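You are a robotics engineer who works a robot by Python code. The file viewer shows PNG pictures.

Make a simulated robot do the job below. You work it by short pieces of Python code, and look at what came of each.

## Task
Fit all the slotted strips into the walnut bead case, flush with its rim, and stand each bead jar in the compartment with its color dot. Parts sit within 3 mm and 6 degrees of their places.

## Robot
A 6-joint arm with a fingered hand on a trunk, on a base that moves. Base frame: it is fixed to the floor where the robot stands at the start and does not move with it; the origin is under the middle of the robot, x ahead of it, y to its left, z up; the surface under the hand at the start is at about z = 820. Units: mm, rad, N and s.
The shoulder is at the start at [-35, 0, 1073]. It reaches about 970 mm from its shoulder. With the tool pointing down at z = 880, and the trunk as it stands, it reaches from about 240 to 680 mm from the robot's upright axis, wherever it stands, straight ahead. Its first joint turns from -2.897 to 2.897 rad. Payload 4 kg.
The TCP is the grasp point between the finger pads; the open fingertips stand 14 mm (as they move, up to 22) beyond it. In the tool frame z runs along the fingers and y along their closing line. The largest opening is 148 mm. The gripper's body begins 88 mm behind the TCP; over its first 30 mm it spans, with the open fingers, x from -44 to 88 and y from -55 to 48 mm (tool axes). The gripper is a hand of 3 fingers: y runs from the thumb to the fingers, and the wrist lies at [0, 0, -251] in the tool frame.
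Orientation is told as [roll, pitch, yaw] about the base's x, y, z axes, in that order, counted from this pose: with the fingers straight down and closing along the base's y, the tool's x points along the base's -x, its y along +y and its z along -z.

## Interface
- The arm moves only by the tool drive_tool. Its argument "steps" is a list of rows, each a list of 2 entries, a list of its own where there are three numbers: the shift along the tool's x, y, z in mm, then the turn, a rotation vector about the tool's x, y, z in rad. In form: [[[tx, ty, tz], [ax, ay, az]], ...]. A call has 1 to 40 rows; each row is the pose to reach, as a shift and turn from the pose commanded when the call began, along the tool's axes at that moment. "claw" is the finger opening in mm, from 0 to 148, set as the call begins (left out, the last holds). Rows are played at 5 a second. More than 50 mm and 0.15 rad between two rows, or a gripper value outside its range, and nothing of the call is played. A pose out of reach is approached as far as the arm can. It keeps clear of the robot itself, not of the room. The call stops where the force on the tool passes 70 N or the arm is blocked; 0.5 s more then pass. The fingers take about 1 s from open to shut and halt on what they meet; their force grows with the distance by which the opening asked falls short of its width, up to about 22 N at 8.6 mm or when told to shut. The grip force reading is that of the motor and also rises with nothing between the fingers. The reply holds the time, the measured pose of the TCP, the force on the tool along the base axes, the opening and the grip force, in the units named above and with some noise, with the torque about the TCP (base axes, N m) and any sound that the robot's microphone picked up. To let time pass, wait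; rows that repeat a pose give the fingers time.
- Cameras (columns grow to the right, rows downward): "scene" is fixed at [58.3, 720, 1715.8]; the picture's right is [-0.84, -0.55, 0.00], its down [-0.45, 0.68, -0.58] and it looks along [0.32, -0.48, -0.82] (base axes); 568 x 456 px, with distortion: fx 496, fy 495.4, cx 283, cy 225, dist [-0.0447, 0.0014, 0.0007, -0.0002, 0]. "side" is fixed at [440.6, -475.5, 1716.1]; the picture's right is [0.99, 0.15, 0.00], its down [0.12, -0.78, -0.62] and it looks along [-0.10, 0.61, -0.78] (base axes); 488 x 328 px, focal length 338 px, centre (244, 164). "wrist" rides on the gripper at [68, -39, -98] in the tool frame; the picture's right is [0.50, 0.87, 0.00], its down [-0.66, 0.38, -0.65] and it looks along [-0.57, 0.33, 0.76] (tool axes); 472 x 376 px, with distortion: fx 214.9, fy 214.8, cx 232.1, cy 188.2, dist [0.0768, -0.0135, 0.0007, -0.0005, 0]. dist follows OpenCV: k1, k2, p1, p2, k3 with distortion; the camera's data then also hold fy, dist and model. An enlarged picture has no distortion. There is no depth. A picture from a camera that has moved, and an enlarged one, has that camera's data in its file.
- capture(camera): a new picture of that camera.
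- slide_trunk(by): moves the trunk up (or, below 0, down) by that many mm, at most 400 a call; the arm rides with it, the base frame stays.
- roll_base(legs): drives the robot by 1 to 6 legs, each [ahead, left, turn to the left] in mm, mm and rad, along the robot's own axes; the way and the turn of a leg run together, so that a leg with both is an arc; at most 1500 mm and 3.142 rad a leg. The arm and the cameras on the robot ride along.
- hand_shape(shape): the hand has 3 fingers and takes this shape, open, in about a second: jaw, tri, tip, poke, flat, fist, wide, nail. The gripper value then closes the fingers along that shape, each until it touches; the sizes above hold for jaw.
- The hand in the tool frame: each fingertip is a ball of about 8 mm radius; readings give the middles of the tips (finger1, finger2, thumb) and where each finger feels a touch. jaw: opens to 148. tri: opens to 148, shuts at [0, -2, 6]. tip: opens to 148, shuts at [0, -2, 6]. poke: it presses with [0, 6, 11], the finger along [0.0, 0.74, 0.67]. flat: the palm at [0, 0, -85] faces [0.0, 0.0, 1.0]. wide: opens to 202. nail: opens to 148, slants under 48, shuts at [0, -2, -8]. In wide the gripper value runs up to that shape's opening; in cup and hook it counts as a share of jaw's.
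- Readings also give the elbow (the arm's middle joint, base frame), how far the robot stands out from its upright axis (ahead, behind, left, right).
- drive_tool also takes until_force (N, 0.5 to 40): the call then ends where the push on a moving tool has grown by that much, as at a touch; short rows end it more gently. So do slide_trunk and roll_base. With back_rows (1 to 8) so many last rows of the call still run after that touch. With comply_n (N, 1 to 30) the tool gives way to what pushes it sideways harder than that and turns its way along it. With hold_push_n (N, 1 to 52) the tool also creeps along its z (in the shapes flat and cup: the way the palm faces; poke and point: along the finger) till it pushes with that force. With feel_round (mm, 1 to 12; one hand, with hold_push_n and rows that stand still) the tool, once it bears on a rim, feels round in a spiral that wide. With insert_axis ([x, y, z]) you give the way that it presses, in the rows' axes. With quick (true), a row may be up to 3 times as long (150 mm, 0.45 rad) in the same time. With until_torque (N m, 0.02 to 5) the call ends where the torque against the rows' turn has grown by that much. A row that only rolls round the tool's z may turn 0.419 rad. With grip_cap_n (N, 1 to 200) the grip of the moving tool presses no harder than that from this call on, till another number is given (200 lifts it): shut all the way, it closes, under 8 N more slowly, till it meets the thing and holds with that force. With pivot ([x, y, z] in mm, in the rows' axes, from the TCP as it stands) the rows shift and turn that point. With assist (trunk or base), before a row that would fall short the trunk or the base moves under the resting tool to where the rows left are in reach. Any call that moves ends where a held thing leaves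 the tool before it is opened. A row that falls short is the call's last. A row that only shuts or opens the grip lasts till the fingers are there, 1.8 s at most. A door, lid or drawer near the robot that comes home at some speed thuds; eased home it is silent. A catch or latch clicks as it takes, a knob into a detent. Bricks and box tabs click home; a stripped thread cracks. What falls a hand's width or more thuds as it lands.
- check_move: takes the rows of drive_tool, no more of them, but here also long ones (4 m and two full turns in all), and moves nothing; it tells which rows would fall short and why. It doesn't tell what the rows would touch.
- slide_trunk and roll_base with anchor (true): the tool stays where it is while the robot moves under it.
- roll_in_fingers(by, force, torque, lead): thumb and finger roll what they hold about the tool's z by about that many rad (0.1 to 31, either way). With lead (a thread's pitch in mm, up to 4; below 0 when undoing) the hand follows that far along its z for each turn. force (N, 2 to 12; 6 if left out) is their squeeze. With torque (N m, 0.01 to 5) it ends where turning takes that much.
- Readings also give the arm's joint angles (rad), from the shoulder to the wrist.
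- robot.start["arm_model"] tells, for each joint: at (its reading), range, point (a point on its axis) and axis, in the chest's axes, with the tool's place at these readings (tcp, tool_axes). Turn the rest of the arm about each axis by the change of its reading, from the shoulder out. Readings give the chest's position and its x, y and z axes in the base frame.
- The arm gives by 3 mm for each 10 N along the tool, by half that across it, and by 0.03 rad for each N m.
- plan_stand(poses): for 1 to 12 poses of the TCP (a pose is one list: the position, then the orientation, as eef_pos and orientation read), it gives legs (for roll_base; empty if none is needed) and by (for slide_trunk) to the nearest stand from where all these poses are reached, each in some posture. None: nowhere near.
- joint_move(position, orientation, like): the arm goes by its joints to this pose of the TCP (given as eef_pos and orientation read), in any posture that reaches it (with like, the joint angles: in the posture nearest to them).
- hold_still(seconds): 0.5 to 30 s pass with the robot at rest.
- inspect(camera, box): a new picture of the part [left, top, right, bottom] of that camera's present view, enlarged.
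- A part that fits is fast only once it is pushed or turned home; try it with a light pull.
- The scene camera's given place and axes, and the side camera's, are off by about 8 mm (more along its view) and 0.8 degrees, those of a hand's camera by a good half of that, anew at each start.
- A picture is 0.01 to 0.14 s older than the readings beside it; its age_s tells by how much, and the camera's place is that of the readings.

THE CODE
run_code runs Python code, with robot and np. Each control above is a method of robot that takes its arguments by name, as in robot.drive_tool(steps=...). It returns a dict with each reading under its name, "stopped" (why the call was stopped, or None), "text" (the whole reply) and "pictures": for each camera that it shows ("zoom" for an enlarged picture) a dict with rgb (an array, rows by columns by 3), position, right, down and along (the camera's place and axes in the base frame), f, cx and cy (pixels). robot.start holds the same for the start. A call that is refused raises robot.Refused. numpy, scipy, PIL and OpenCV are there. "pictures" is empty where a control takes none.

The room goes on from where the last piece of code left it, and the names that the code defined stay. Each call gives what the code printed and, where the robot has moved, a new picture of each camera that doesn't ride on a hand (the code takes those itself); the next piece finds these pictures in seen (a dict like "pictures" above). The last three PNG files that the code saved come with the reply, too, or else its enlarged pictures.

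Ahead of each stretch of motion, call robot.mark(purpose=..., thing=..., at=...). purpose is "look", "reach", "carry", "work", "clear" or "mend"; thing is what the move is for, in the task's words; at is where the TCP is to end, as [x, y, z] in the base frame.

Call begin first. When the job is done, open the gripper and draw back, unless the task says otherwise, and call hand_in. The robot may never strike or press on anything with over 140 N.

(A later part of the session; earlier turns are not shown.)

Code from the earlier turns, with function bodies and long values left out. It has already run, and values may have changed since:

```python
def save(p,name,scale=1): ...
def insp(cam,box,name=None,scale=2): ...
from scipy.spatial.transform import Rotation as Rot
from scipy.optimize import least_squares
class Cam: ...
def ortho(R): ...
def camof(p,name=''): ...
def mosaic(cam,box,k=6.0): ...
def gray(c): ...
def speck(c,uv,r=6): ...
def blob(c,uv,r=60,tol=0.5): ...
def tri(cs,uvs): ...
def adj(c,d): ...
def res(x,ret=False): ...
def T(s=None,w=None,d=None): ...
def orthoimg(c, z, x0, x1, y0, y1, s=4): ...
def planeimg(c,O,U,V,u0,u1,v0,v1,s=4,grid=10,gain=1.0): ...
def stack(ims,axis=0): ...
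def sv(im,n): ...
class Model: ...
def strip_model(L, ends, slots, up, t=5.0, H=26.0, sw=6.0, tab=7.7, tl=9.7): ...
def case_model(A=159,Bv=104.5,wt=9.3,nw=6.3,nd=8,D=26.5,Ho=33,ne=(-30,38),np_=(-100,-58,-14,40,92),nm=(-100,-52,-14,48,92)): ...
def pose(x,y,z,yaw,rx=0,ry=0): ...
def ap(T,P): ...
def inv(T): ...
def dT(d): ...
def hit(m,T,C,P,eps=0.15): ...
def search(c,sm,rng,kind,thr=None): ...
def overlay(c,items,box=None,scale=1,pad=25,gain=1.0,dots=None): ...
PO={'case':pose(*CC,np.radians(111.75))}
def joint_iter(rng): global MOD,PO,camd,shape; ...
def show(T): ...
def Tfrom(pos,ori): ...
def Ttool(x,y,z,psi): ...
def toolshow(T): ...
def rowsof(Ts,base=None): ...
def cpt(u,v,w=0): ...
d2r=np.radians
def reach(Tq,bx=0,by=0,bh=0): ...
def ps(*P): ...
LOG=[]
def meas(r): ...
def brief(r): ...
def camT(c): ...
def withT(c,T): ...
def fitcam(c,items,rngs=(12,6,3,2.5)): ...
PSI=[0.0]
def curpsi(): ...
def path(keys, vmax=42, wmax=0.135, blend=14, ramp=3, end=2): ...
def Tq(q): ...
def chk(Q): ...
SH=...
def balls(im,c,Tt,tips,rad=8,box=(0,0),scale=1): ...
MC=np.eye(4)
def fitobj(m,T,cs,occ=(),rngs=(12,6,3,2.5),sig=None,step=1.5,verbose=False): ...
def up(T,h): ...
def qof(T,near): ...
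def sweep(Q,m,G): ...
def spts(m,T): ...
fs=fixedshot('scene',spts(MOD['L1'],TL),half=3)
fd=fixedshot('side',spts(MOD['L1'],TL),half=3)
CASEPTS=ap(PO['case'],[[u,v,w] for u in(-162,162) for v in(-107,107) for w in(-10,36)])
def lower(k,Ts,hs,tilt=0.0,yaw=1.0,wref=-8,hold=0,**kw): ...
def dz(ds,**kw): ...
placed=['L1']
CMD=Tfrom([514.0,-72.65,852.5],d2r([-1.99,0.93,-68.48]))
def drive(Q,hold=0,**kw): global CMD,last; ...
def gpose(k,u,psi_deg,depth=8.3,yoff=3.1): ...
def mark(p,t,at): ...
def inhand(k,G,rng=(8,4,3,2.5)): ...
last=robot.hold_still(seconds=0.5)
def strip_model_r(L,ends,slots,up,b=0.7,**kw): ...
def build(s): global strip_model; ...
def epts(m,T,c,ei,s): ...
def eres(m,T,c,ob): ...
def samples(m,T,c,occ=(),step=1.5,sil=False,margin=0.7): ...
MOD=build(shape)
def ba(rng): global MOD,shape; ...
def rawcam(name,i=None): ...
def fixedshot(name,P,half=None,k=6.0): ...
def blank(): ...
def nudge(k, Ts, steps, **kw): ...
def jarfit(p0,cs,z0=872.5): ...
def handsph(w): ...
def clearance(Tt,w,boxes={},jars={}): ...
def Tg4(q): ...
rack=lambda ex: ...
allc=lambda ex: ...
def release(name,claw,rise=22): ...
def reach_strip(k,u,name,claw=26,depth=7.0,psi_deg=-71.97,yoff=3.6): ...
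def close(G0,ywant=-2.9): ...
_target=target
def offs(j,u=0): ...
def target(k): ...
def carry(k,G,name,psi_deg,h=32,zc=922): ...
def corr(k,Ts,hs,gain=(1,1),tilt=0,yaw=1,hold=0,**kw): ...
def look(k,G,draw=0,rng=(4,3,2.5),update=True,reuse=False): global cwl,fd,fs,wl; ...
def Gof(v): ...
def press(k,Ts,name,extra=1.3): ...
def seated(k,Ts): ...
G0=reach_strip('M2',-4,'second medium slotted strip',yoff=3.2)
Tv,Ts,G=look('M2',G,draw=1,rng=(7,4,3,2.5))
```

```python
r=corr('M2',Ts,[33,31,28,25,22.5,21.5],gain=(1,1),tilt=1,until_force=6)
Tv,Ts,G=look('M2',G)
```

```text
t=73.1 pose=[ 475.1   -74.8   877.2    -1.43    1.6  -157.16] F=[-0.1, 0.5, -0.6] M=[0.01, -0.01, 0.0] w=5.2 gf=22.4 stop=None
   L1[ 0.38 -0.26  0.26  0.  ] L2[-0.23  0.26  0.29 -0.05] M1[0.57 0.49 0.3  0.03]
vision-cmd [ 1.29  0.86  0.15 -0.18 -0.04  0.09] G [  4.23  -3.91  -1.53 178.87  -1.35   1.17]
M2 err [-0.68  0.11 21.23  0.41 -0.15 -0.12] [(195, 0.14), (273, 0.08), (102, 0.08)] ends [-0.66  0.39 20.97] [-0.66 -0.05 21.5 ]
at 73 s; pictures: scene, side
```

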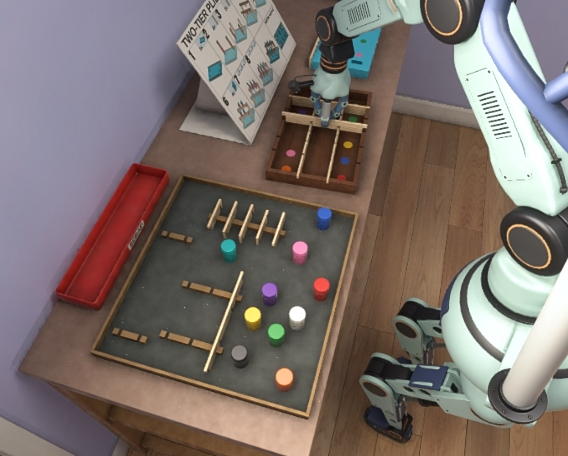

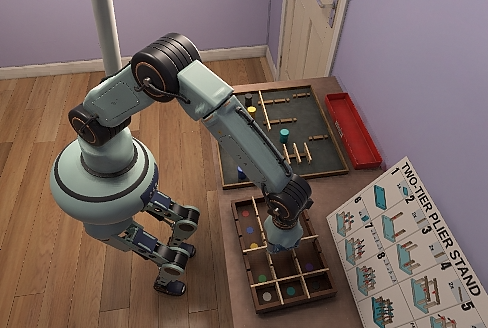

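```python
r=corr('M2',Ts,[21,20,17.5,15,12.5,10,7,4],gain=(0.75,0.9),yaw=0.8,until_force=6)
Tv,Ts,G=look('M2',G)
```

```text
t=75.1 pose=[ 473.6   -76.    860.5    -1.43    1.6  -157.16] F=[-0.2, -0.4, 1.9] M=[0.03, 0.0, 0.03] w=5.2 gf=21.9 stop=None
   L1[0.47 0.1  0.26 0.01] L2[-0.41 -0.15  0.29 -0.06] M1[0.21 0.5  0.3  0.03]
vision-cmd [ 1.63  0.59  0.63 -0.19 -0.02  0.02] G [  3.96  -3.94  -1.71 179.08   0.37   1.12]
M2 err [-0.46 -0.41  4.65  0.62 -1.88 -0.08] [(172, 0.12), (258, 0.1), (82, 0.05)] ends [-0.14 -0.17  1.24] [-0.25 -0.48  8.07]
at 75 s; pictures: scene, side
```

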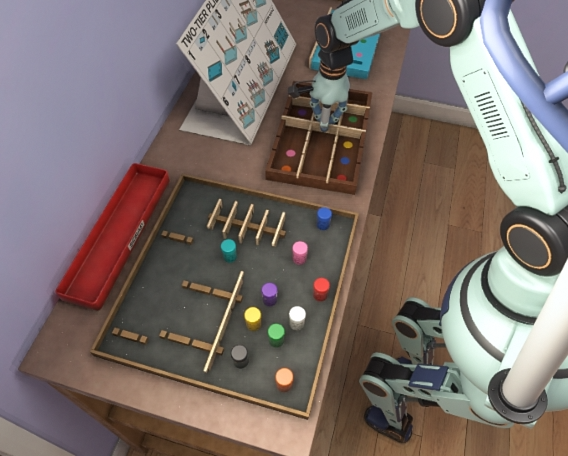

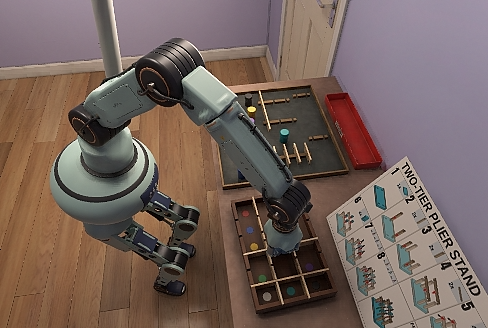

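```python
r=nudge('M2',Ts,[(0.1,0.5,0.5,0,0,0.1),(0.15,0.6,0,0,0,0.12),(0.15,0.55,-1,0,0,0.12)])
Tv,Ts,G=look('M2',G,rng=(10,6,3,2.5))
```

```text
t=76.0 pose=[ 476.3   -74.6   859.3    -1.49    1.55 -157.11] F=[-1.7, 0.0, 0.2] M=[0.01, -0.03, 0.03] w=5.2 gf=21.7 stop=None
   L1[0.03 0.07 0.28 0.01] L2[-0.05 -0.12  0.31 -0.06] M1[0.2  0.36 0.32 0.02]
vision-cmd [ 1.84  1.02  0.52 -0.18 -0.05 -0.1 ] G [  4.1   -3.88  -1.59 179.37  -1.14   1.09]
M2 err [ 0.21  0.18  3.42  0.9  -0.33 -0.02] [(174, 0.13), (255, 0.11), (81, 0.04)] ends [0.25 0.34 2.82] [0.25 0.28 4.03]
at 76 s; pictures: scene, side
```

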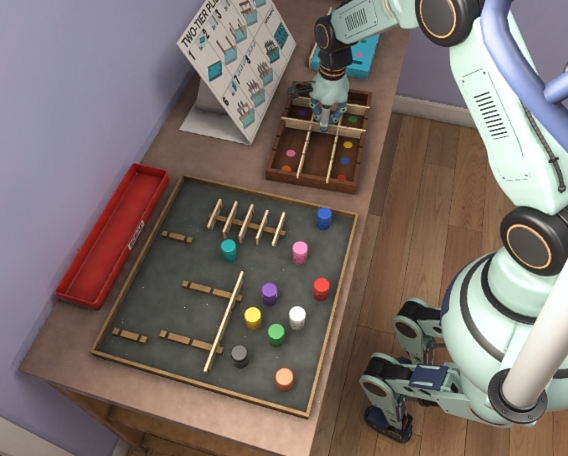

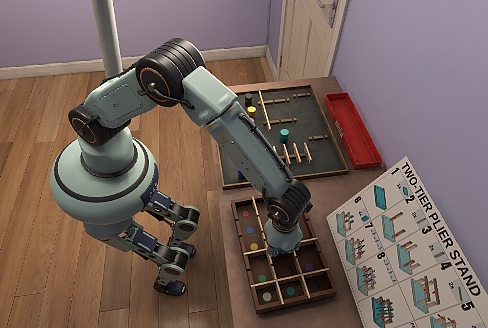

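```python
r=press('M2',Ts,'second medium slotted strip')
Tv,Ts,G=look('M2',G)
assert seated('M2',Ts)
PO['M2']=Ts.copy();placed.append('M2')
r=release('second medium slotted strip',15)
BT=np.array([-0.45,-1.8,0.5])
G0=reach_strip('M3',7.5,'third medium slotted strip',claw=23,yoff=3.2,depth=7.3)
```

```text
t=76.9 pose=[ 474.5   -74.6   856.9    -1.38    1.72 -157.11] F=[0.2, 0.2, 1.6] M=[-0.04, -0.04, 0.01] w=5.2 gf=22.0 stop=None
   L1[0.02 0.07 0.29 0.01] L2[-0.05 -0.13  0.31 -0.06] M1[0.19 0.37 0.32 0.02]
vision-cmd [ 1.75  0.98  1.99 -0.17  0.   -0.11] G [  4.22  -3.89  -1.67 179.38  -1.54   1.11]
M2 err [ 0.23  0.18  0.26  0.9   0.01 -0.03] [(171, 0.16), (248, 0.13), (80, 0.05)] ends [0.23 0.35 0.29] [0.23 0.25 0.24]
t=79.0 pose=[ 473.9   -73.3   876.3    -1.38    1.72 -157.11] F=[-0.6, 0.1, -0.1] M=[-0.03, 0.0, -0.01] w=10.6 gf=0.0 stop=None
19 every row is in reach clearance 6.3
t=83.3 pose=[366.9  477.2  853.7   -0.11  -0.17 -72.08] F=[-0.3, 0.0, 0.1] M=[-0.03, -0.01, -0.02] w=24.6 gf=0.1 stop=None
expected [ -7.5   -3.2   -1.3  179.88  -0.     0.03] seen [ -7.81  -2.25  -1.67 179.97   0.14  -0.16] [(228, 0.06)] bias [-1.43 -1.8   0.11]
at 83 s; pictures: scene, side, a.png
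```

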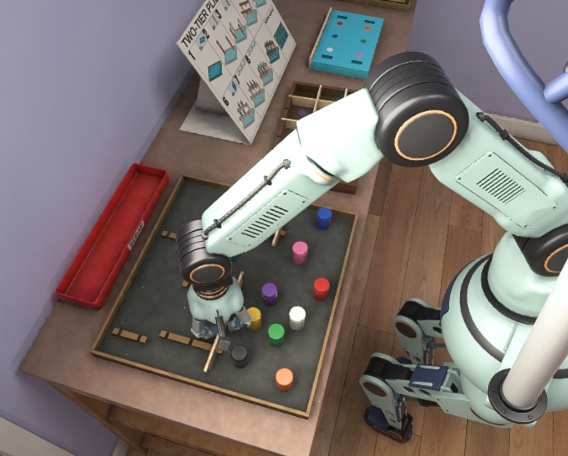

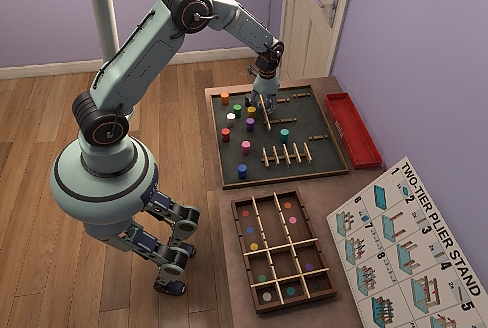

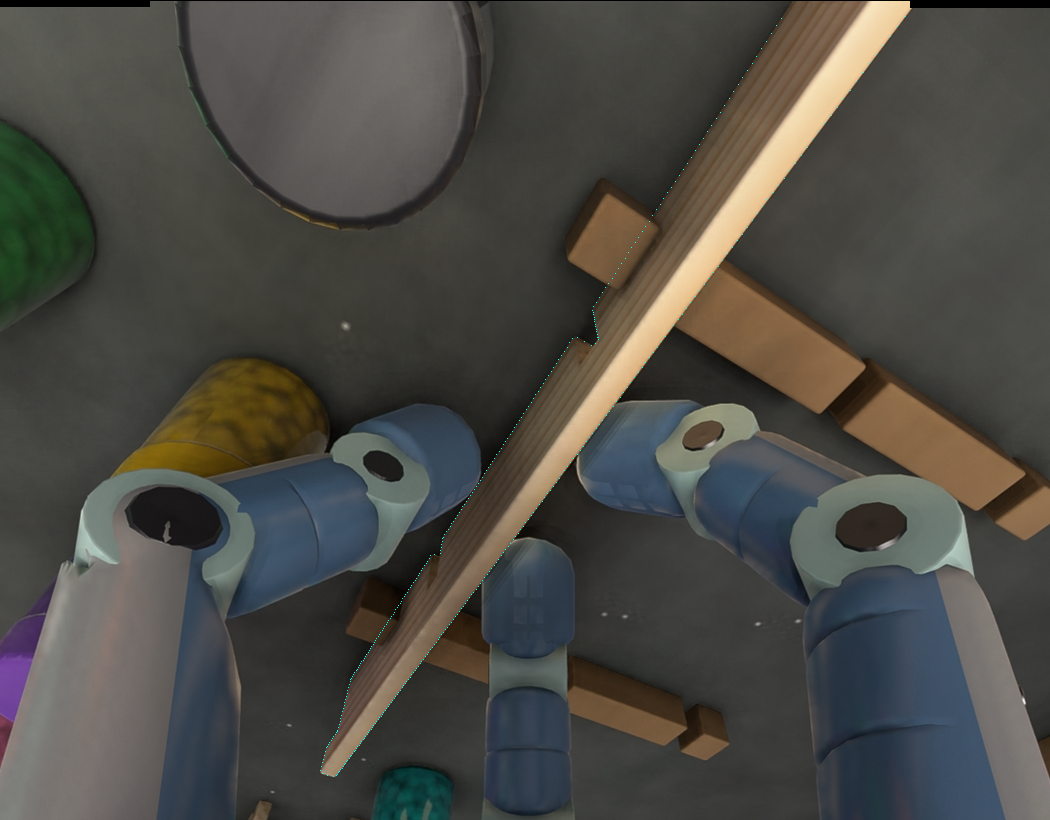

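```python
def close(G0,ywant=-2.9):
    dy=G0[1,3]-ywant;G=G0.copy()
    if abs(dy)>0.9:
        dy=np.clip(dy,-3,3);q=qof(CMD@dT([0,dy,0,0,0,0]),PSI[0]);G[1,3]-=dy;r=drive(np.array([q]),hold=5,claw=0)
    else: r=drive(np.array([qof(CMD,PSI[0])]),hold=2,claw=0)
    print(r['fingertips']);return G
G=close(G0)
assert last['gripper_force']>15
G,w=inhand('M3',G)
BC=np.array([1.6,0.5,0.2]);BY=d2r(0.0)
r=carry('M3',G,'third medium slotted strip',22)
Tv,Ts,G=look('M3',G,draw=1,rng=(7,4,3,2.5))
```

```text
t=84.8 pose=[367.2  477.4  853.6   -0.11  -0.17 -72.08] F=[0.5, 0.1, -0.2] M=[0.04, 0.01, -0.01] w=3.9 gf=21.6 stop=None
[[4.6, 4.3, 5.7], [-5.3, 4.5, 4.9], [0.4, -11.4, 5.3]]
in hand [ -7.95  -3.25  -3.02 177.73   0.91  -0.29] [(214, 0.09)]
21 every row is in reach (80, array([832, 841, 862, 888, 896, 896, 896, 896, 896, 896, 895, 895, 895, 895, 895, 894, 886, 874, 867, 864, 862]))
t=89.3 pose=[428.9   28.6  886.4   -2.12  -0.92  21.49] F=[0.2, 0.3, -0.3] M=[0.01, 0.02, 0.03] w=4.1 gf=21.6 stop=None
   L1[ 0.07 -0.    0.46  0.05] L2[-0.02 -0.16  0.46 -0.18] M1[0.32 0.42 0.24 0.04] M2[ 0.39 -0.27  0.28 -0.  ]
vision-cmd [ 2.69 -0.18  0.76  0.08 -0.11 -0.18] G [ -7.83  -2.86  -3.2  178.24   1.05  -0.76]
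M3 err [-0.65  0.65 32.74  0.44 -0.05  0.31] [(138, 0.12), (242, 0.08), (158, 0.07)] ends [-0.64  0.15 32.66] [-0.64  1.28 32.83]
at 89 s; pictures: scene, side, a.png
```

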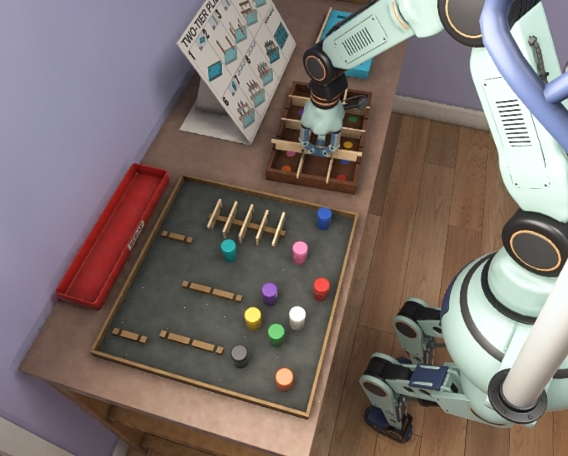

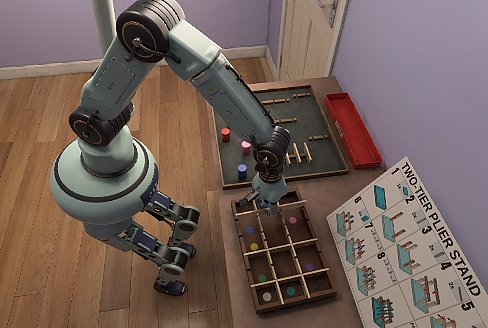

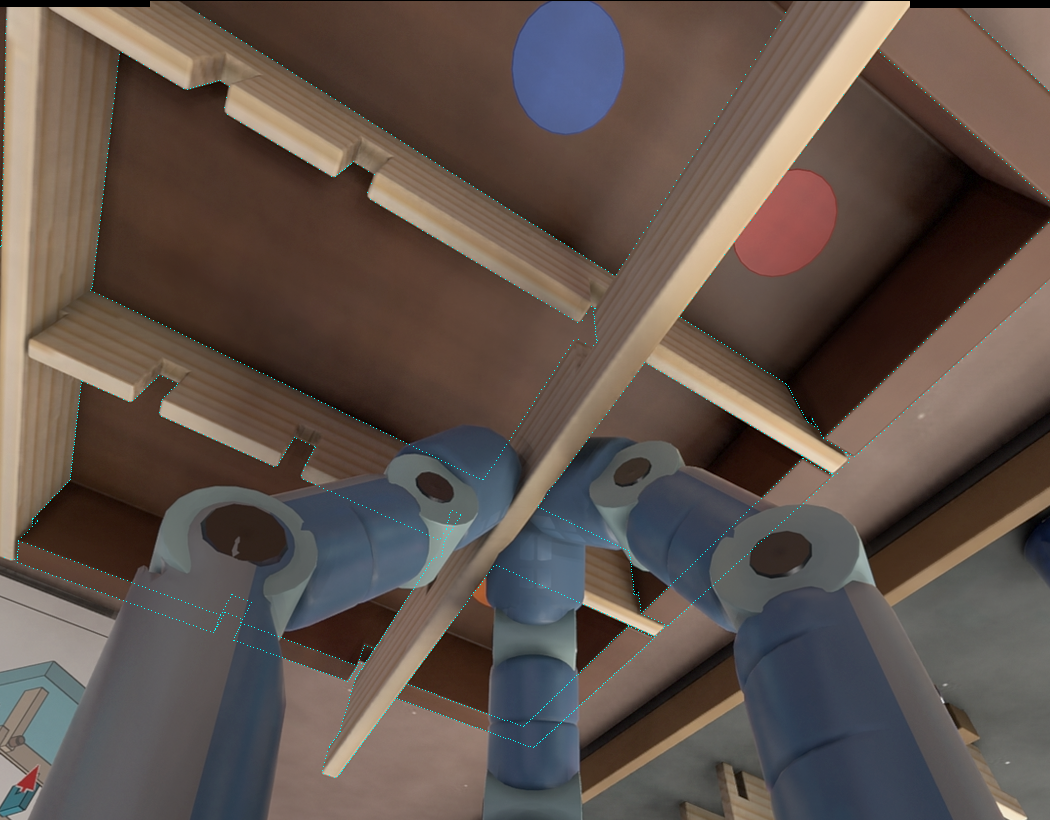

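```python
def errs(k,Ts):
    E=inv(target(k))@Ts;L=MOD[k].L/2
    return np.array([ap(E,[s*L,0,-14])-[s*L,0,-14] for s in(-1,1)])
r=corr('M3',Ts,[32,30,27,24,22,21.5],gain=(0.6,0.85),until_force=6)
Tv,Ts,G=look('M3',G)
e=errs('M3',Ts)
if np.abs(e[:,:2]).max()<0.9 and abs(e[0,2]-e[1,2])<2.5 and not r['stopped']:
    r=corr('M3',Ts,[21,20,17.5,15,12.5,10,7,4],gain=(0.8,0.9),yaw=0.8,until_force=6)
    Tv,Ts,G=look('M3',G)
```

```text
t=91.0 pose=[429.8   28.6  874.6   -2.12  -0.97  21.49] F=[-0.2, 0.4, 0.1] M=[0.0, -0.02, 0.02] w=4.1 gf=21.6 stop=None
   L1[ 0.06 -0.02  0.48  0.05] L2[ 0.03 -0.13  0.54 -0.21] M1[0.37 0.43 0.26 0.03] M2[ 0.38 -0.27  0.28 -0.01]
vision-cmd [ 3.03 -0.73  0.34  0.05 -0.12  0.11] G [ -7.82  -2.85  -3.23 178.29   1.02  -0.77]
M3 err [-0.39  0.64 21.12  0.51 -0.01  0.29] [(144, 0.11), (242, 0.08), (135, 0.08)] ends [-0.38  0.18 21.1 ] [-0.39  1.23 21.15]
at 91 s; pictures: scene, side
```

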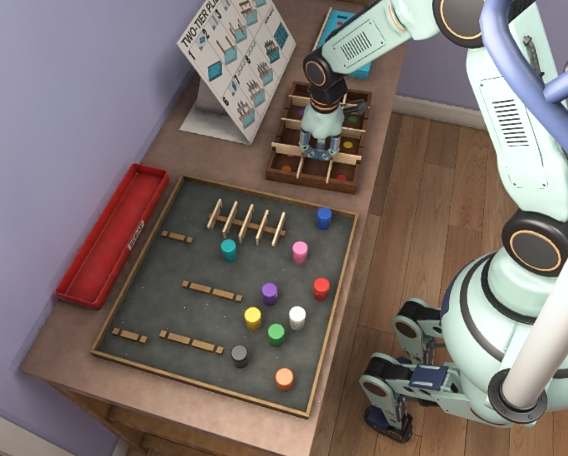

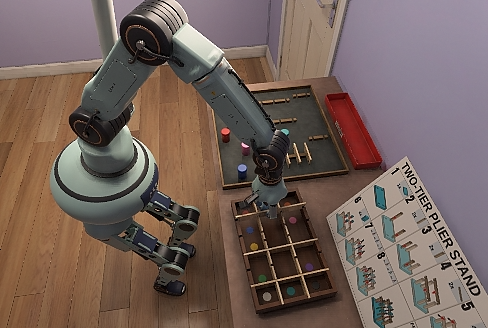

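```python
r=corr('M3',Ts,[21,19.5,17.5,16],gain=(0.8,1.0),yaw=1.0,until_force=6)
Tv,Ts,G=look('M3',G)
e=errs('M3',Ts)
if np.abs(e[:,:2]).max()<0.6 and abs(e[0,2]-e[1,2])<2.5 and not r['stopped']:
    r=corr('M3',Ts,[15,12.5,10,7,4],gain=(0.7,0.7),yaw=0.6,until_force=6)
    Tv,Ts,G=look('M3',G)
```

```text
t=92.1 pose=[429.    30.7  870.7   -2.18  -0.86  20.97] F=[-0.3, -0.2, -0.6] M=[0.0, -0.02, -0.01] w=4.1 gf=22.4 stop=None
   L1[ 0.03 -0.03  0.51  0.03] L2[ 0.04 -0.08  0.58 -0.16] M1[0.41 0.43 0.27 0.02] M2[ 0.38 -0.27  0.28 -0.01]
vision-cmd [ 2.36  0.03  0.47  0.07 -0.09 -0.09] G [ -7.78  -2.85  -3.22 178.26   1.02  -0.77]
M3 err [ 0.29 -1.06 16.1   0.47 -0.04 -0.21] [(141, 0.1), (234, 0.08), (130, 0.07)] ends [ 0.29 -0.62 16.03] [ 0.29 -1.37 16.17]
at 92 s; pictures: scene, side
```

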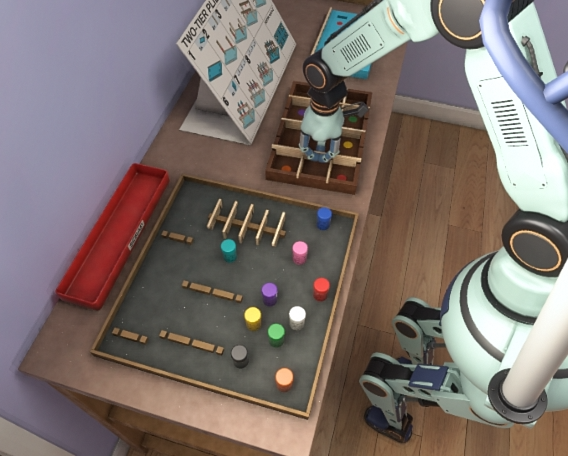

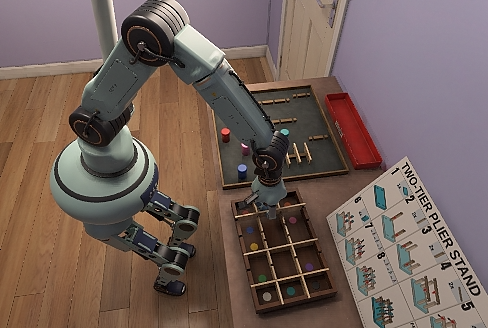

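```python
AM=robot.start['arm_model'];ix=[0,1,3,4,5,6]
def fk(q,ch):
    T=np.eye(4)
    for i in ix:
        a=np.array(AM['axis'][i],float);a/=np.linalg.norm(a);p=np.array(AM['point'][i]);D=np.eye(4);D[:3,:3]=Rot.from_rotvec(a*(q[i]-AM['at'][i])).as_matrix();D[:3,3]=p-D[:3,:3]@p;T=T@D
    E=np.eye(4);E[:3,:3]=ortho(np.array(AM['tool_axes']).T);E[:3,3]=AM['tcp'];return ch@T@E
CH=np.eye(4);CH[:3,:3]=ortho(np.array([[0.9857,0,-0.1686],[0,1,0],[0.1686,0,0.9857]]).T);CH[:3,3]=[-77.2,121.0,1076.9]
def ik(T,q0):
    def f(x):
        q=np.zeros(7);q[ix]=x;D=inv(T)@fk(q,CH);return np.r_[D[:3,3],300*Rot.from_matrix(D[:3,:3]).as_rotvec()]
    return least_squares(f,np.array(q0)[ix]).x
np.set_printoptions(precision=1)
for C,r_ in LOG[4:]:
    q=np.array(r_['joint angles']);qc=ik(C,q);print(r_['t'],'cmd',(qc*1000).round(1),'read-cmd',((q[ix]-qc)*1000).round(1),r_['chest position'])
np.set_printoptions(precision=2)
```

```text
17.5 cmd [ 338.1  645.7 1366.2   50.8 1002.7 -738.2] read-cmd [  0.9   8.3 -13.2  -3.8   2.3   0.2] [-77.1, 120.9, 1076.9]
19.4 cmd [ 336.8  676.9 1377.6   55.3  964.7 -741.6] read-cmd [  2.2   7.1 -12.6  -1.3   5.3  -3.4] [-77.2, 120.9, 1076.9]
22.2 cmd [ 337.1  696.2 1371.4   52.7  952.4 -743.2] read-cmd [-0.1  5.8 -8.4  1.3  3.6 -0.8] [-77.2, 121.0, 1076.9]
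23.5 cmd [ 336.7  703.  1372.6   52.9  944.3 -743.3] read-cmd [ -1.7   4.  -11.6  -0.9   6.7   1.3] [-77.7, 121.0, 1076.9]
26.0 cmd [ 338.1  653.  1366.6   54.2  999.5 -740.8] read-cmd [  0.9  12.  -19.6  -2.2   7.5  -3.2] [-77.1, 121.0, 1076.9]
29.9 cmd [-502.4  862.  1067.2  -93.  1065.3  226.8] read-cmd [  3.4   5.   -6.2   2.    0.7 -10.8] [-77.2, 121.0, 1076.9]
31.0 cmd [-502.1  866.4 1058.2  -92.7 1069.9  225.9] read-cmd [  3.1   4.6  -7.2   1.7   2.1 -10.9] [-77.2, 121.0, 1076.9]
35.8 cmd [ 435.1  528.2 1613.6   98.9  852.3 -880.6] read-cmd [ -2.1  10.8 -18.6  -7.9   7.7   2.6] [-77.2, 121.0, 1076.9]
37.8 cmd [ 430.5  571.2 1602.4   89.3  847.3 -870.6] read-cmd [ -1.5   6.8 -10.4  -5.3   0.7  -0.4] [-77.2, 121.0, 1076.9]
38.9 cmd [ 424.6  568.9 1614.4   72.   822.7 -853.2] read-cmd [  1.4   9.1 -14.4   3.    4.3  -8.8] [-77.3, 121.1, 1076.9]
40.1 cmd [ 428.2  584.1 1606.3   85.   825.9 -861.1] read-cmd [ -0.2   5.9 -11.3  -3.    1.1   1.1] [-77.2, 121.0, 1076.9]
41.2 cmd [ 427.3  595.  1607.8   85.8  813.3 -862.9] read-cmd [  0.7   5.  -12.8  -3.8   3.7   2.9] [-77.4, 121.2, 1076.9]
41.7 cmd [ 427.1  592.5 1609.6   85.7  814.1 -862.6] read-cmd [ -1.1   6.5 -10.6  -3.7   0.9   2.6] [-77.3, 121.0, 1076.9]
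43.8 cmd [ 429.9  556.4 1602.4   82.9  857.4 -860.8] read-cmd [  1.1   7.6 -14.4  -2.9   2.6   0.8] [-77.2, 121.0, 1076.9]
48.1 cmd [-658.3  806.5 1202.6 -122.9 1001.3  406.5] read-cmd [ 4.3  3.5 -3.6 -1.1  0.7 -6.5] [-77.2, 121.1, 1076.9]
49.6 cmd [-658.9  803.6 1208.6 -123.2  998.3  407.6] read-cmd [ 4.9  2.4 -2.6 -0.8 -0.3 -7.6] [-77.2, 121.0, 1076.9]
54.6 cmd [  459.5   669.5  1339.6    75.    960.6 -2441.5] read-cmd [ -2.5   9.5 -16.6  -7.    6.4   5.5] [-77.2, 121.0, 1076.9]
55.8 cmd [  459.9   683.2  1346.7    76.4   939.7 -2453.7] read-cmd [ -2.9   9.8 -20.7  -8.4   9.3   6.7] [-77.4, 120.9, 1076.9]
57.8 cmd [  457.9   707.9  1356.6    78.1   905.  -2456.6] read-cmd [ -1.9   9.1 -19.6  -8.1  10.    7.6] [-77.1, 121.0, 1076.9]
58.7 cmd [  457.3   715.1  1358.     78.5   896.4 -2456.8] read-cmd [ -1.3   7.9 -18.   -6.5   9.6   6.8] [-77.5, 121.2, 1076.9]
60.8 cmd [  460.    683.   1349.9    76.7   936.7 -2456. ] read-cmd [ -3.   10.  -21.9  -8.7  11.3   9. ] [-77.2, 121.0, 1076.9]
65.5 cmd [-673.9  685.2 1454.5 -137.8  873.6  444.4] read-cmd [  5.9   2.8  -5.5   4.8   4.4 -15.4] [-77.2, 121.0, 1076.9]
67.0 cmd [-673.9  685.2 1454.5 -137.8  873.6  444.4] read-cmd [  5.9   2.8  -5.5   4.8   4.4 -15.4] [-77.2, 121.0, 1076.9]
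71.6 cmd [ 388.9  555.9 1547.   126.1  917.4  727.8] read-cmd [ -1.9   9.1 -18.   -6.1   5.6   2.2] [-77.2, 121.0, 1076.9]
73.1 cmd [ 387.6  553.6 1593.7  133.9  838.1  702.1] read-cmd [  1.4  10.4 -15.7   2.1   7.9  -6.1] [-77.2, 121.0, 1076.9]
75.1 cmd [ 385.2  582.5 1597.8  137.6  805.2  696.9] read-cmd [  1.8   9.5 -17.8   2.4   9.8  -3.9] [-77.3, 121.0, 1076.9]
76.0 cmd [ 384.2  583.6 1599.1  137.7  802.8  695.6] read-cmd [ -0.2   9.4 -19.1   0.3  10.2   0.4] [-77.2, 120.9, 1076.9]
76.9 cmd [ 383.7  591.5 1600.4  138.8  793.7  694.4] read-cmd [  2.3   7.5 -19.4   1.2  12.3   0.6] [-77.4, 121.1, 1076.9]
79.0 cmd [ 386.2  555.7 1592.9  133.8  836.8  699.6] read-cmd [ -0.2   6.3 -11.9   0.2   6.2   0.4] [-77.2, 121.0, 1076.9]
83.3 cmd [-724.7  603.9 1634.7 -159.4  781.9  518.1] read-cmd [ 1.7  2.1 -0.7 -1.6  2.1 -1.1] [-77.2, 121.0, 1076.9]
84.8 cmd [-724.7  603.9 1634.7 -159.4  781.9  518.1] read-cmd [ 1.7  3.1 -2.7 -1.6  3.1 -1.1] [-77.2, 121.0, 1076.9]
89.3 cmd [  184.6   365.6  1904.      9.7   670.5 -2135.2] read-cmd [  2.4   8.4 -14.    4.3   8.5  -4.8] [-77.2, 121.0, 1076.9]
91.0 cmd [  182.9   385.3  1911.4     9.2   643.5 -2127.8] read-cmd [  4.1   7.7 -14.4   4.8   7.5 -12.2] [-77.1, 121.0, 1076.9]
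92.1 cmd [  181.3   393.8  1915.8     8.5   630.7 -2120.8] read-cmd [  1.7   7.2 -13.8   3.5   6.3  -7.2] [-77.2, 121.0, 1076.9]
at 92 s; pictures: none, as the robot has not moved
```

```python
r=corr('M3',Ts,[15.8,15.2],gain=(0.6,0.9),yaw=0.8,hold=1)
Tv,Ts,G=look('M3',G);print(last['joint angles'])
e=errs('M3',Ts)
if np.abs(e[:,:2]).max()<0.55 and abs(e[0,2]-e[1,2])<2.5 and not r['stopped']:
    r=corr('M3',Ts,[14.5,12.5,10,7,4],gain=(0.3,0.3),yaw=0.3,until_force=6)
    Tv,Ts,G=look('M3',G)
```

```text
t=92.8 pose=[429.3   29.7  868.8   -2.18  -0.97  21.08] F=[0.3, 1.1, -0.5] M=[0.0, 0.02, 0.01] w=4.1 gf=22.3 stop=None
   L1[ 0.02 -0.03  0.51  0.03] L2[ 0.04 -0.13  0.54 -0.12] M1[0.42 0.43 0.27 0.02] M2[ 0.38 -0.27  0.28 -0.02]
vision-cmd [ 2.39 -0.11 -0.5   0.05 -0.13 -0.27] G [ -7.79  -2.86  -3.22 178.27   1.03  -0.77]
M3 err [ 0.15 -0.05 14.24  0.49 -0.   -0.2 ] [(141, 0.11), (232, 0.07), (128, 0.07)] ends [ 0.15  0.39 14.23] [ 0.15 -0.35 14.25]
[0.185, 0.407, 0.0, 1.902, 0.012, 0.634, -2.129]
t=94.2 pose=[428.7   29.   859.5   -2.18  -0.92  21.08] F=[-0.5, -0.5, -0.1] M=[0.02, 0.03, 0.0] w=4.1 gf=22.4 stop=None
   L1[ 0.04 -0.02  0.45  0.04] L2[ 0.   -0.13  0.48 -0.09] M1[0.39 0.43 0.27 0.03] M2[ 0.37 -0.27  0.27 -0.01]
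vision-cmd [ 2.65 -0.18  0.84  0.08 -0.12 -0.31] G [ -7.81  -2.82  -3.17 178.29   1.01  -0.77]
M3 err [-0.11  0.05  5.28  0.49  0.   -0.18] [(125, 0.1), (215, 0.06), (119, 0.07)] ends [-0.11  0.45  5.28] [-0.11 -0.21  5.27]
at 94 s; pictures: scene, side
```

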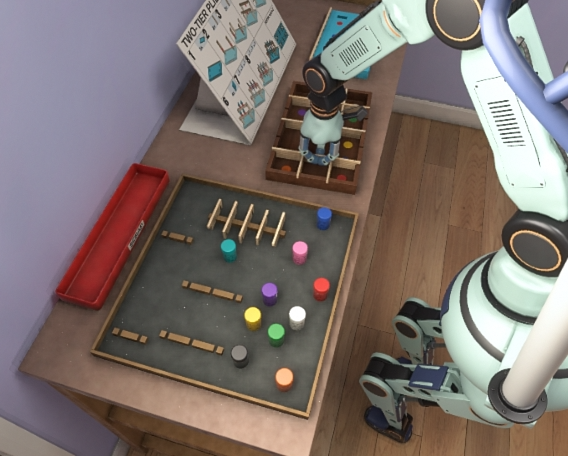

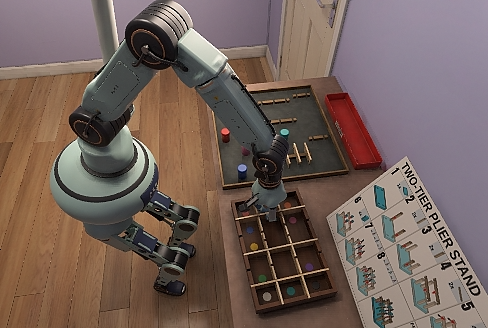

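```python
r=press('M3',Ts,'third medium slotted strip',extra=1.1)
Tv,Ts,G=look('M3',G)
assert seated('M3',Ts)
PO['M3']=Ts.copy();placed.append('M3')
def release(name,claw,rise=22):
    q0=qof(CMD,PSI[0]);mark('clear',name,q0[:3]+[0,0,rise])
    return drive(np.array([q0+[0,0,d,0,0,0] for d in (0,0.5,3,10,rise)]),claw=claw)
r=release('third medium slotted strip',15)
BT=np.array([-0.3,-1.2,0.3])
G0=reach_strip('S5',1,'first short slotted strip',claw=25,yoff=3.3,depth=6.4)
```

```text
t=95.2 pose=[429.5   30.   853.5   -2.12  -0.97  20.91] F=[0.9, 0.9, 5.7] M=[0.01, -0.02, 0.0] w=3.9 gf=22.7 stop=None
   L1[ 0.07 -0.01  0.39  0.04] L2[-0.04 -0.14  0.36 -0.07] M1[0.42 0.45 0.26 0.04] M2[ 0.37 -0.31  0.28 -0.02]
vision-cmd [ 2.34 -0.3   1.78  0.   -0.26 -0.3 ] G [ -7.96  -2.86  -3.53 178.25   1.14  -0.82]
M3 err [ 0.09  0.06  0.23  0.52  0.02 -0.13] [(111, 0.08), (203, 0.07), (120, 0.07)] ends [0.09 0.36 0.27] [ 0.09 -0.1   0.19]
t=97.7 pose=[427.7   28.   873.    -2.29  -1.03  21.03] F=[0.6, -0.2, 0.1] M=[0.01, 0.03, 0.02] w=14.5 gf=0.0 stop=None
19 every row is in reach clearance 7.2
t=101.9 pose=[401.3  244.6  856.1    0.11  -0.23 -72.08] F=[0.8, -0.9, 0.5] M=[0.02, 0.02, 0.01] w=24.8 gf=0.1 stop=None
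expected [ -1.    -3.3   -0.4  179.84   0.    -0.01] seen [  -1.38   -3.79    0.09 -179.81    0.01   -0.06] [(101, 0.06)] bias [ 0.05 -0.69  0.82]
at 102 s; pictures: scene, side, a.png
```

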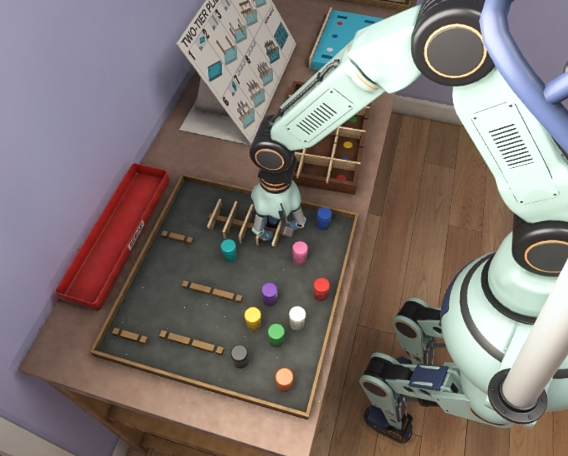

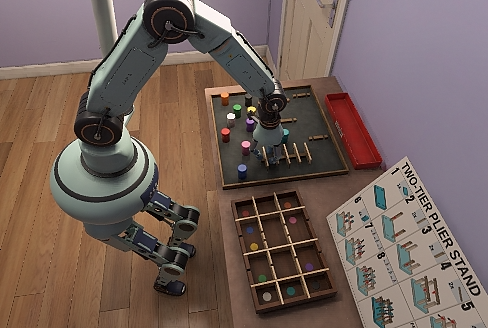

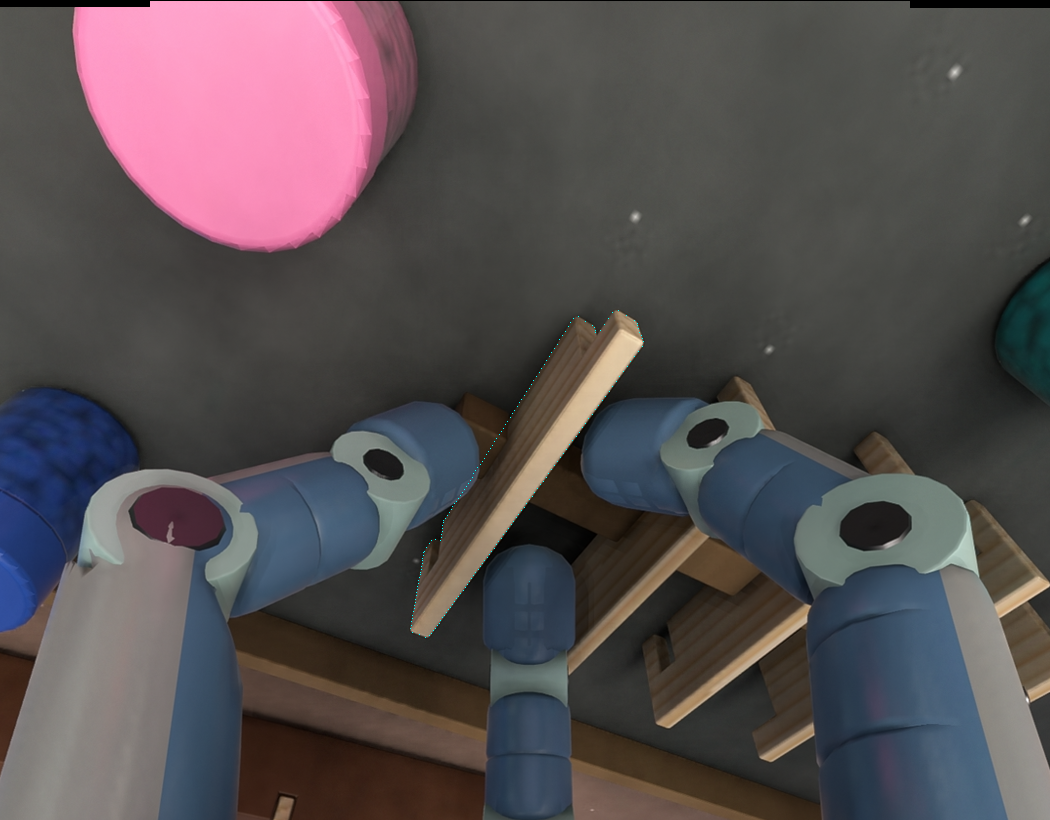

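```python
G=close(G0)
assert last['gripper_force']>15
G,w=inhand('S5',G,rng=(6,4,3,2.5))
BC=np.array([1.8,0.4,0.3])
r=carry('S5',G,'first short slotted strip',-158)
Tv,Ts,G=look('S5',G,draw=1,rng=(7,4,3,2.5))
```

```text
t=103.4 pose=[402.   245.   854.4   -0.    -0.23 -72.08] F=[-0.4, -0.4, 0.0] M=[-0.03, 0.03, -0.03] w=4.9 gf=22.1 stop=None
[[5.8, 4.2, 4.4], [-5.5, 3.6, 3.4], [-0.3, -10.7, 5.1]]
in hand [  -3.08   -1.39    3.5  -179.12   -0.13    1.18] [(56, 0.45)]
19 every row is in reach (74, array([829, 838, 858, 887, 891, 891, 890, 890, 890, 889, 889, 889, 888, 888, 884, 874, 867, 864, 862]))
t=107.5 pose=[ 514.2     9.    893.6     0.97    0.11 -156.82] F=[-0.4, 0.4, 0.5] M=[0.0, 0.01, -0.02] w=4.9 gf=21.8 stop=None
   L1[ 0.13  0.02  0.24 -0.06] L2[-0.01 -0.07  0.3   0.03] M1[0.24 0.47 0.29 0.05] M2[ 0.3  -0.4   0.26 -0.01] M3[0.32 0.53 0.27 0.  ]
vision-cmd [ 1.2   0.01 -0.11  0.1  -0.1  -0.05] G [ -1.61  -2.89  -1.72 178.95   0.26   0.28]
S5 err [ 0.72  1.52 36.79 -2.03 -0.28  0.85] [(66, 0.26), (82, 0.13), (40, 0.36)] ends [ 0.77  0.61 36.6 ] [ 0.76  1.85 37.  ]
at 108 s; pictures: scene, side, a.png
```

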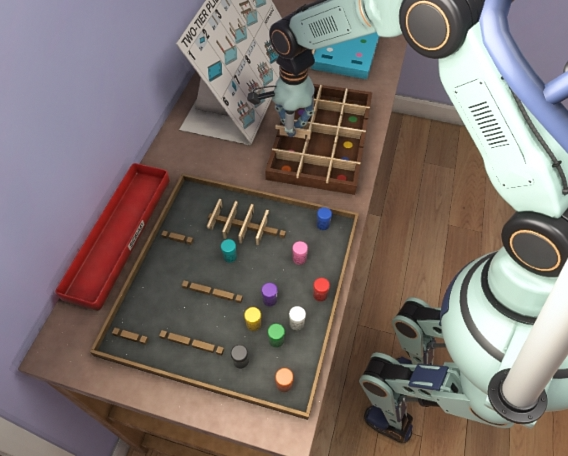

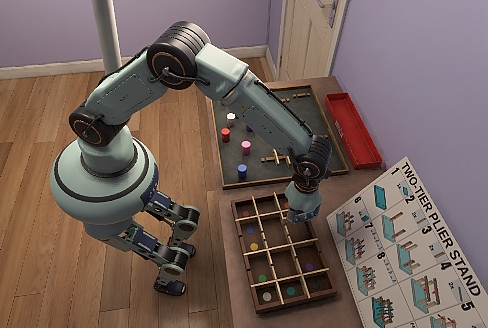

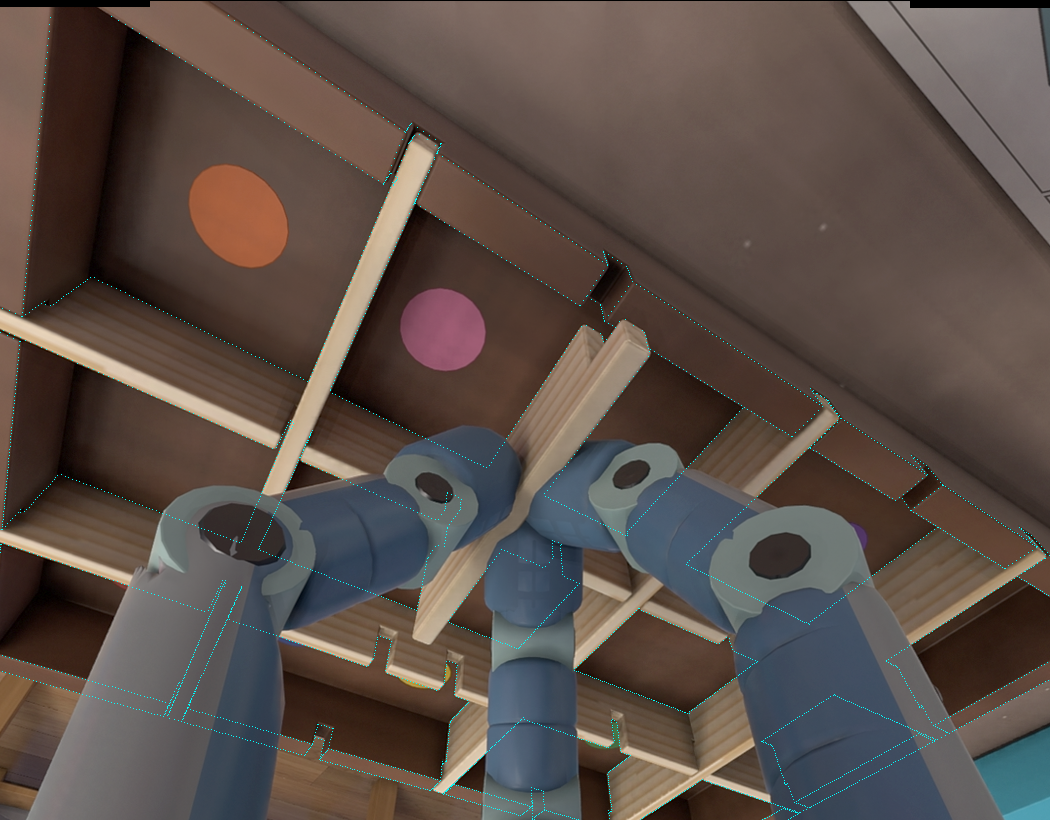

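```python
def zoomover(k,Ts,n='a.png'):
    its=[(MOD[k],Ts),(MOD['case'],PO['case'])]+[(MOD[j],PO[j]) for j in placed if j!=k];ims=[]
    for c,sc in((cwl,1.6),(fs,3),(fd,3.3)):
        uv=c.proj(spts(MOD[k],Ts));ims.append(overlay(c,its,box=[uv[:,0].min()-15,uv[:,1].min()-15,uv[:,0].max()+15,uv[:,1].max()+15],scale=sc,gain=1.3))
    sv(stack([ims[0],stack(ims[1:])],1),n)
Tv,Ts,G=look('S5',G,reuse=True);zoomover('S5',Ts)
```

```text
L1[ 0.13  0.02  0.24 -0.06] L2[-0.01 -0.07  0.29  0.04] M1[0.22 0.47 0.29 0.05] M2[ 0.29 -0.4   0.26 -0.01] M3[ 0.35  0.53  0.27 -0.  ]
vision-cmd [ 1.2   0.   -0.11  0.1  -0.1  -0.05] G [ -1.61  -2.89  -1.72 178.95   0.26   0.28]
S5 err [ 0.72  1.51 36.79 -2.04 -0.28  0.85] [(66, 0.25), (82, 0.12), (41, 0.34)] ends [ 0.77  0.61 36.59] [ 0.76  1.84 36.99]
at 108 s; pictures: a.png
```

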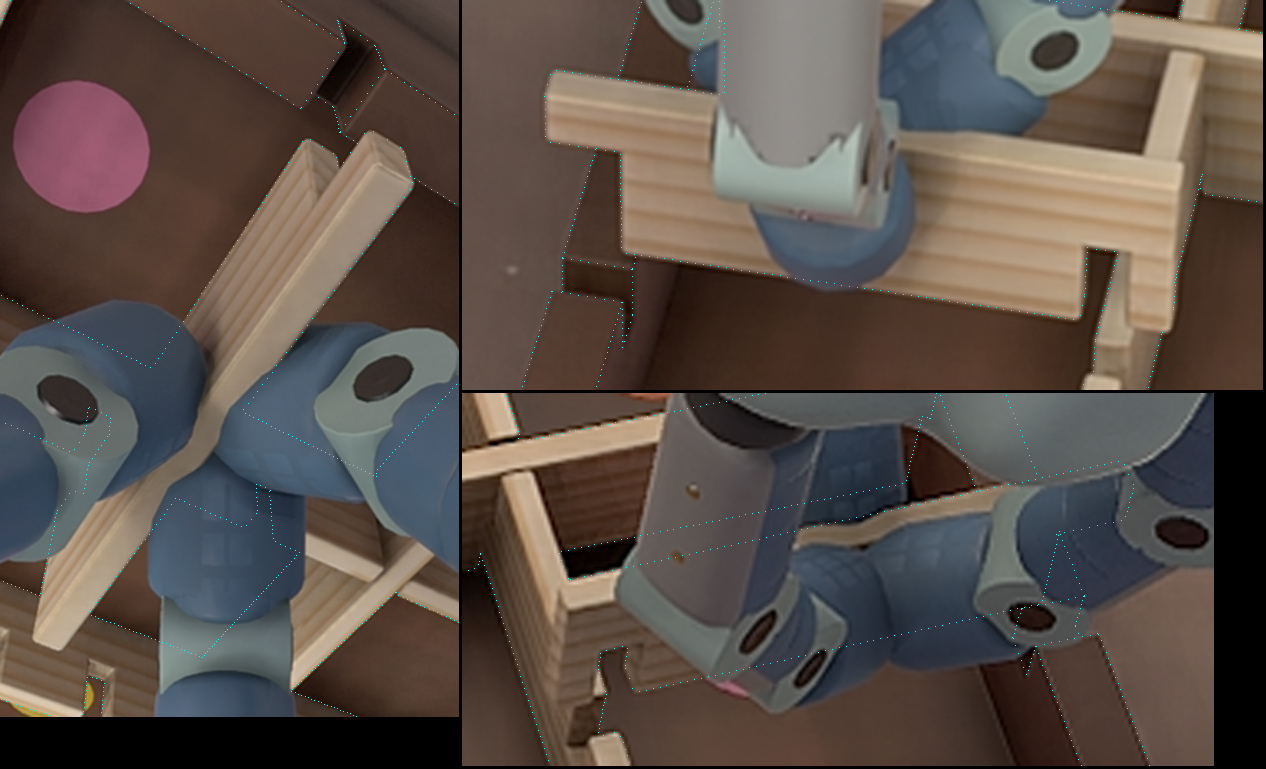

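```python
def ok(k,Ts,tol):
    e=errs(k,Ts);return np.abs(e[:,:2]).max()<tol and abs(e[0,2]-e[1,2])<0.02*MOD[k].L and not last['stopped']
r=corr('S5',Ts,[35,32,29,26,23,21.5],gain=(0.8,1),tilt=1,until_force=6)
Tv,Ts,G=look('S5',G)
if ok('S5',Ts,0.7):
    r=corr('S5',Ts,[20.5,18,15,12.5,10,7,4],gain=(0.7,0.7),yaw=0.7,until_force=5)
    Tv,Ts,G=look('S5',G)
zoomover('S5',Ts)
```

```text
t=109.1 pose=[ 514.6     8.9   877.9    -1.2    -0.34 -157.85] F=[-0.2, -0.1, -1.0] M=[0.01, 0.03, 0.0] w=4.9 gf=21.8 stop=None
   L1[ 0.14  0.01  0.27 -0.05] L2[-0.02 -0.07  0.3   0.03] M1[0.23 0.47 0.29 0.05] M2[ 0.28 -0.39  0.27 -0.02] M3[ 0.35  0.55  0.27 -0.01]
vision-cmd [ 1.    0.91  0.46 -0.11 -0.24 -0.2 ] G [ -1.6   -2.84  -1.69 179.     0.22   0.29]
S5 err [ 0.31  1.09 22.07  0.26  0.18 -0.16] [(75, 0.2), (111, 0.12), (28, 0.47)] ends [ 0.28  1.24 22.2 ] [ 0.28  1.   21.94]
at 109 s; pictures: scene, side, a.png
```

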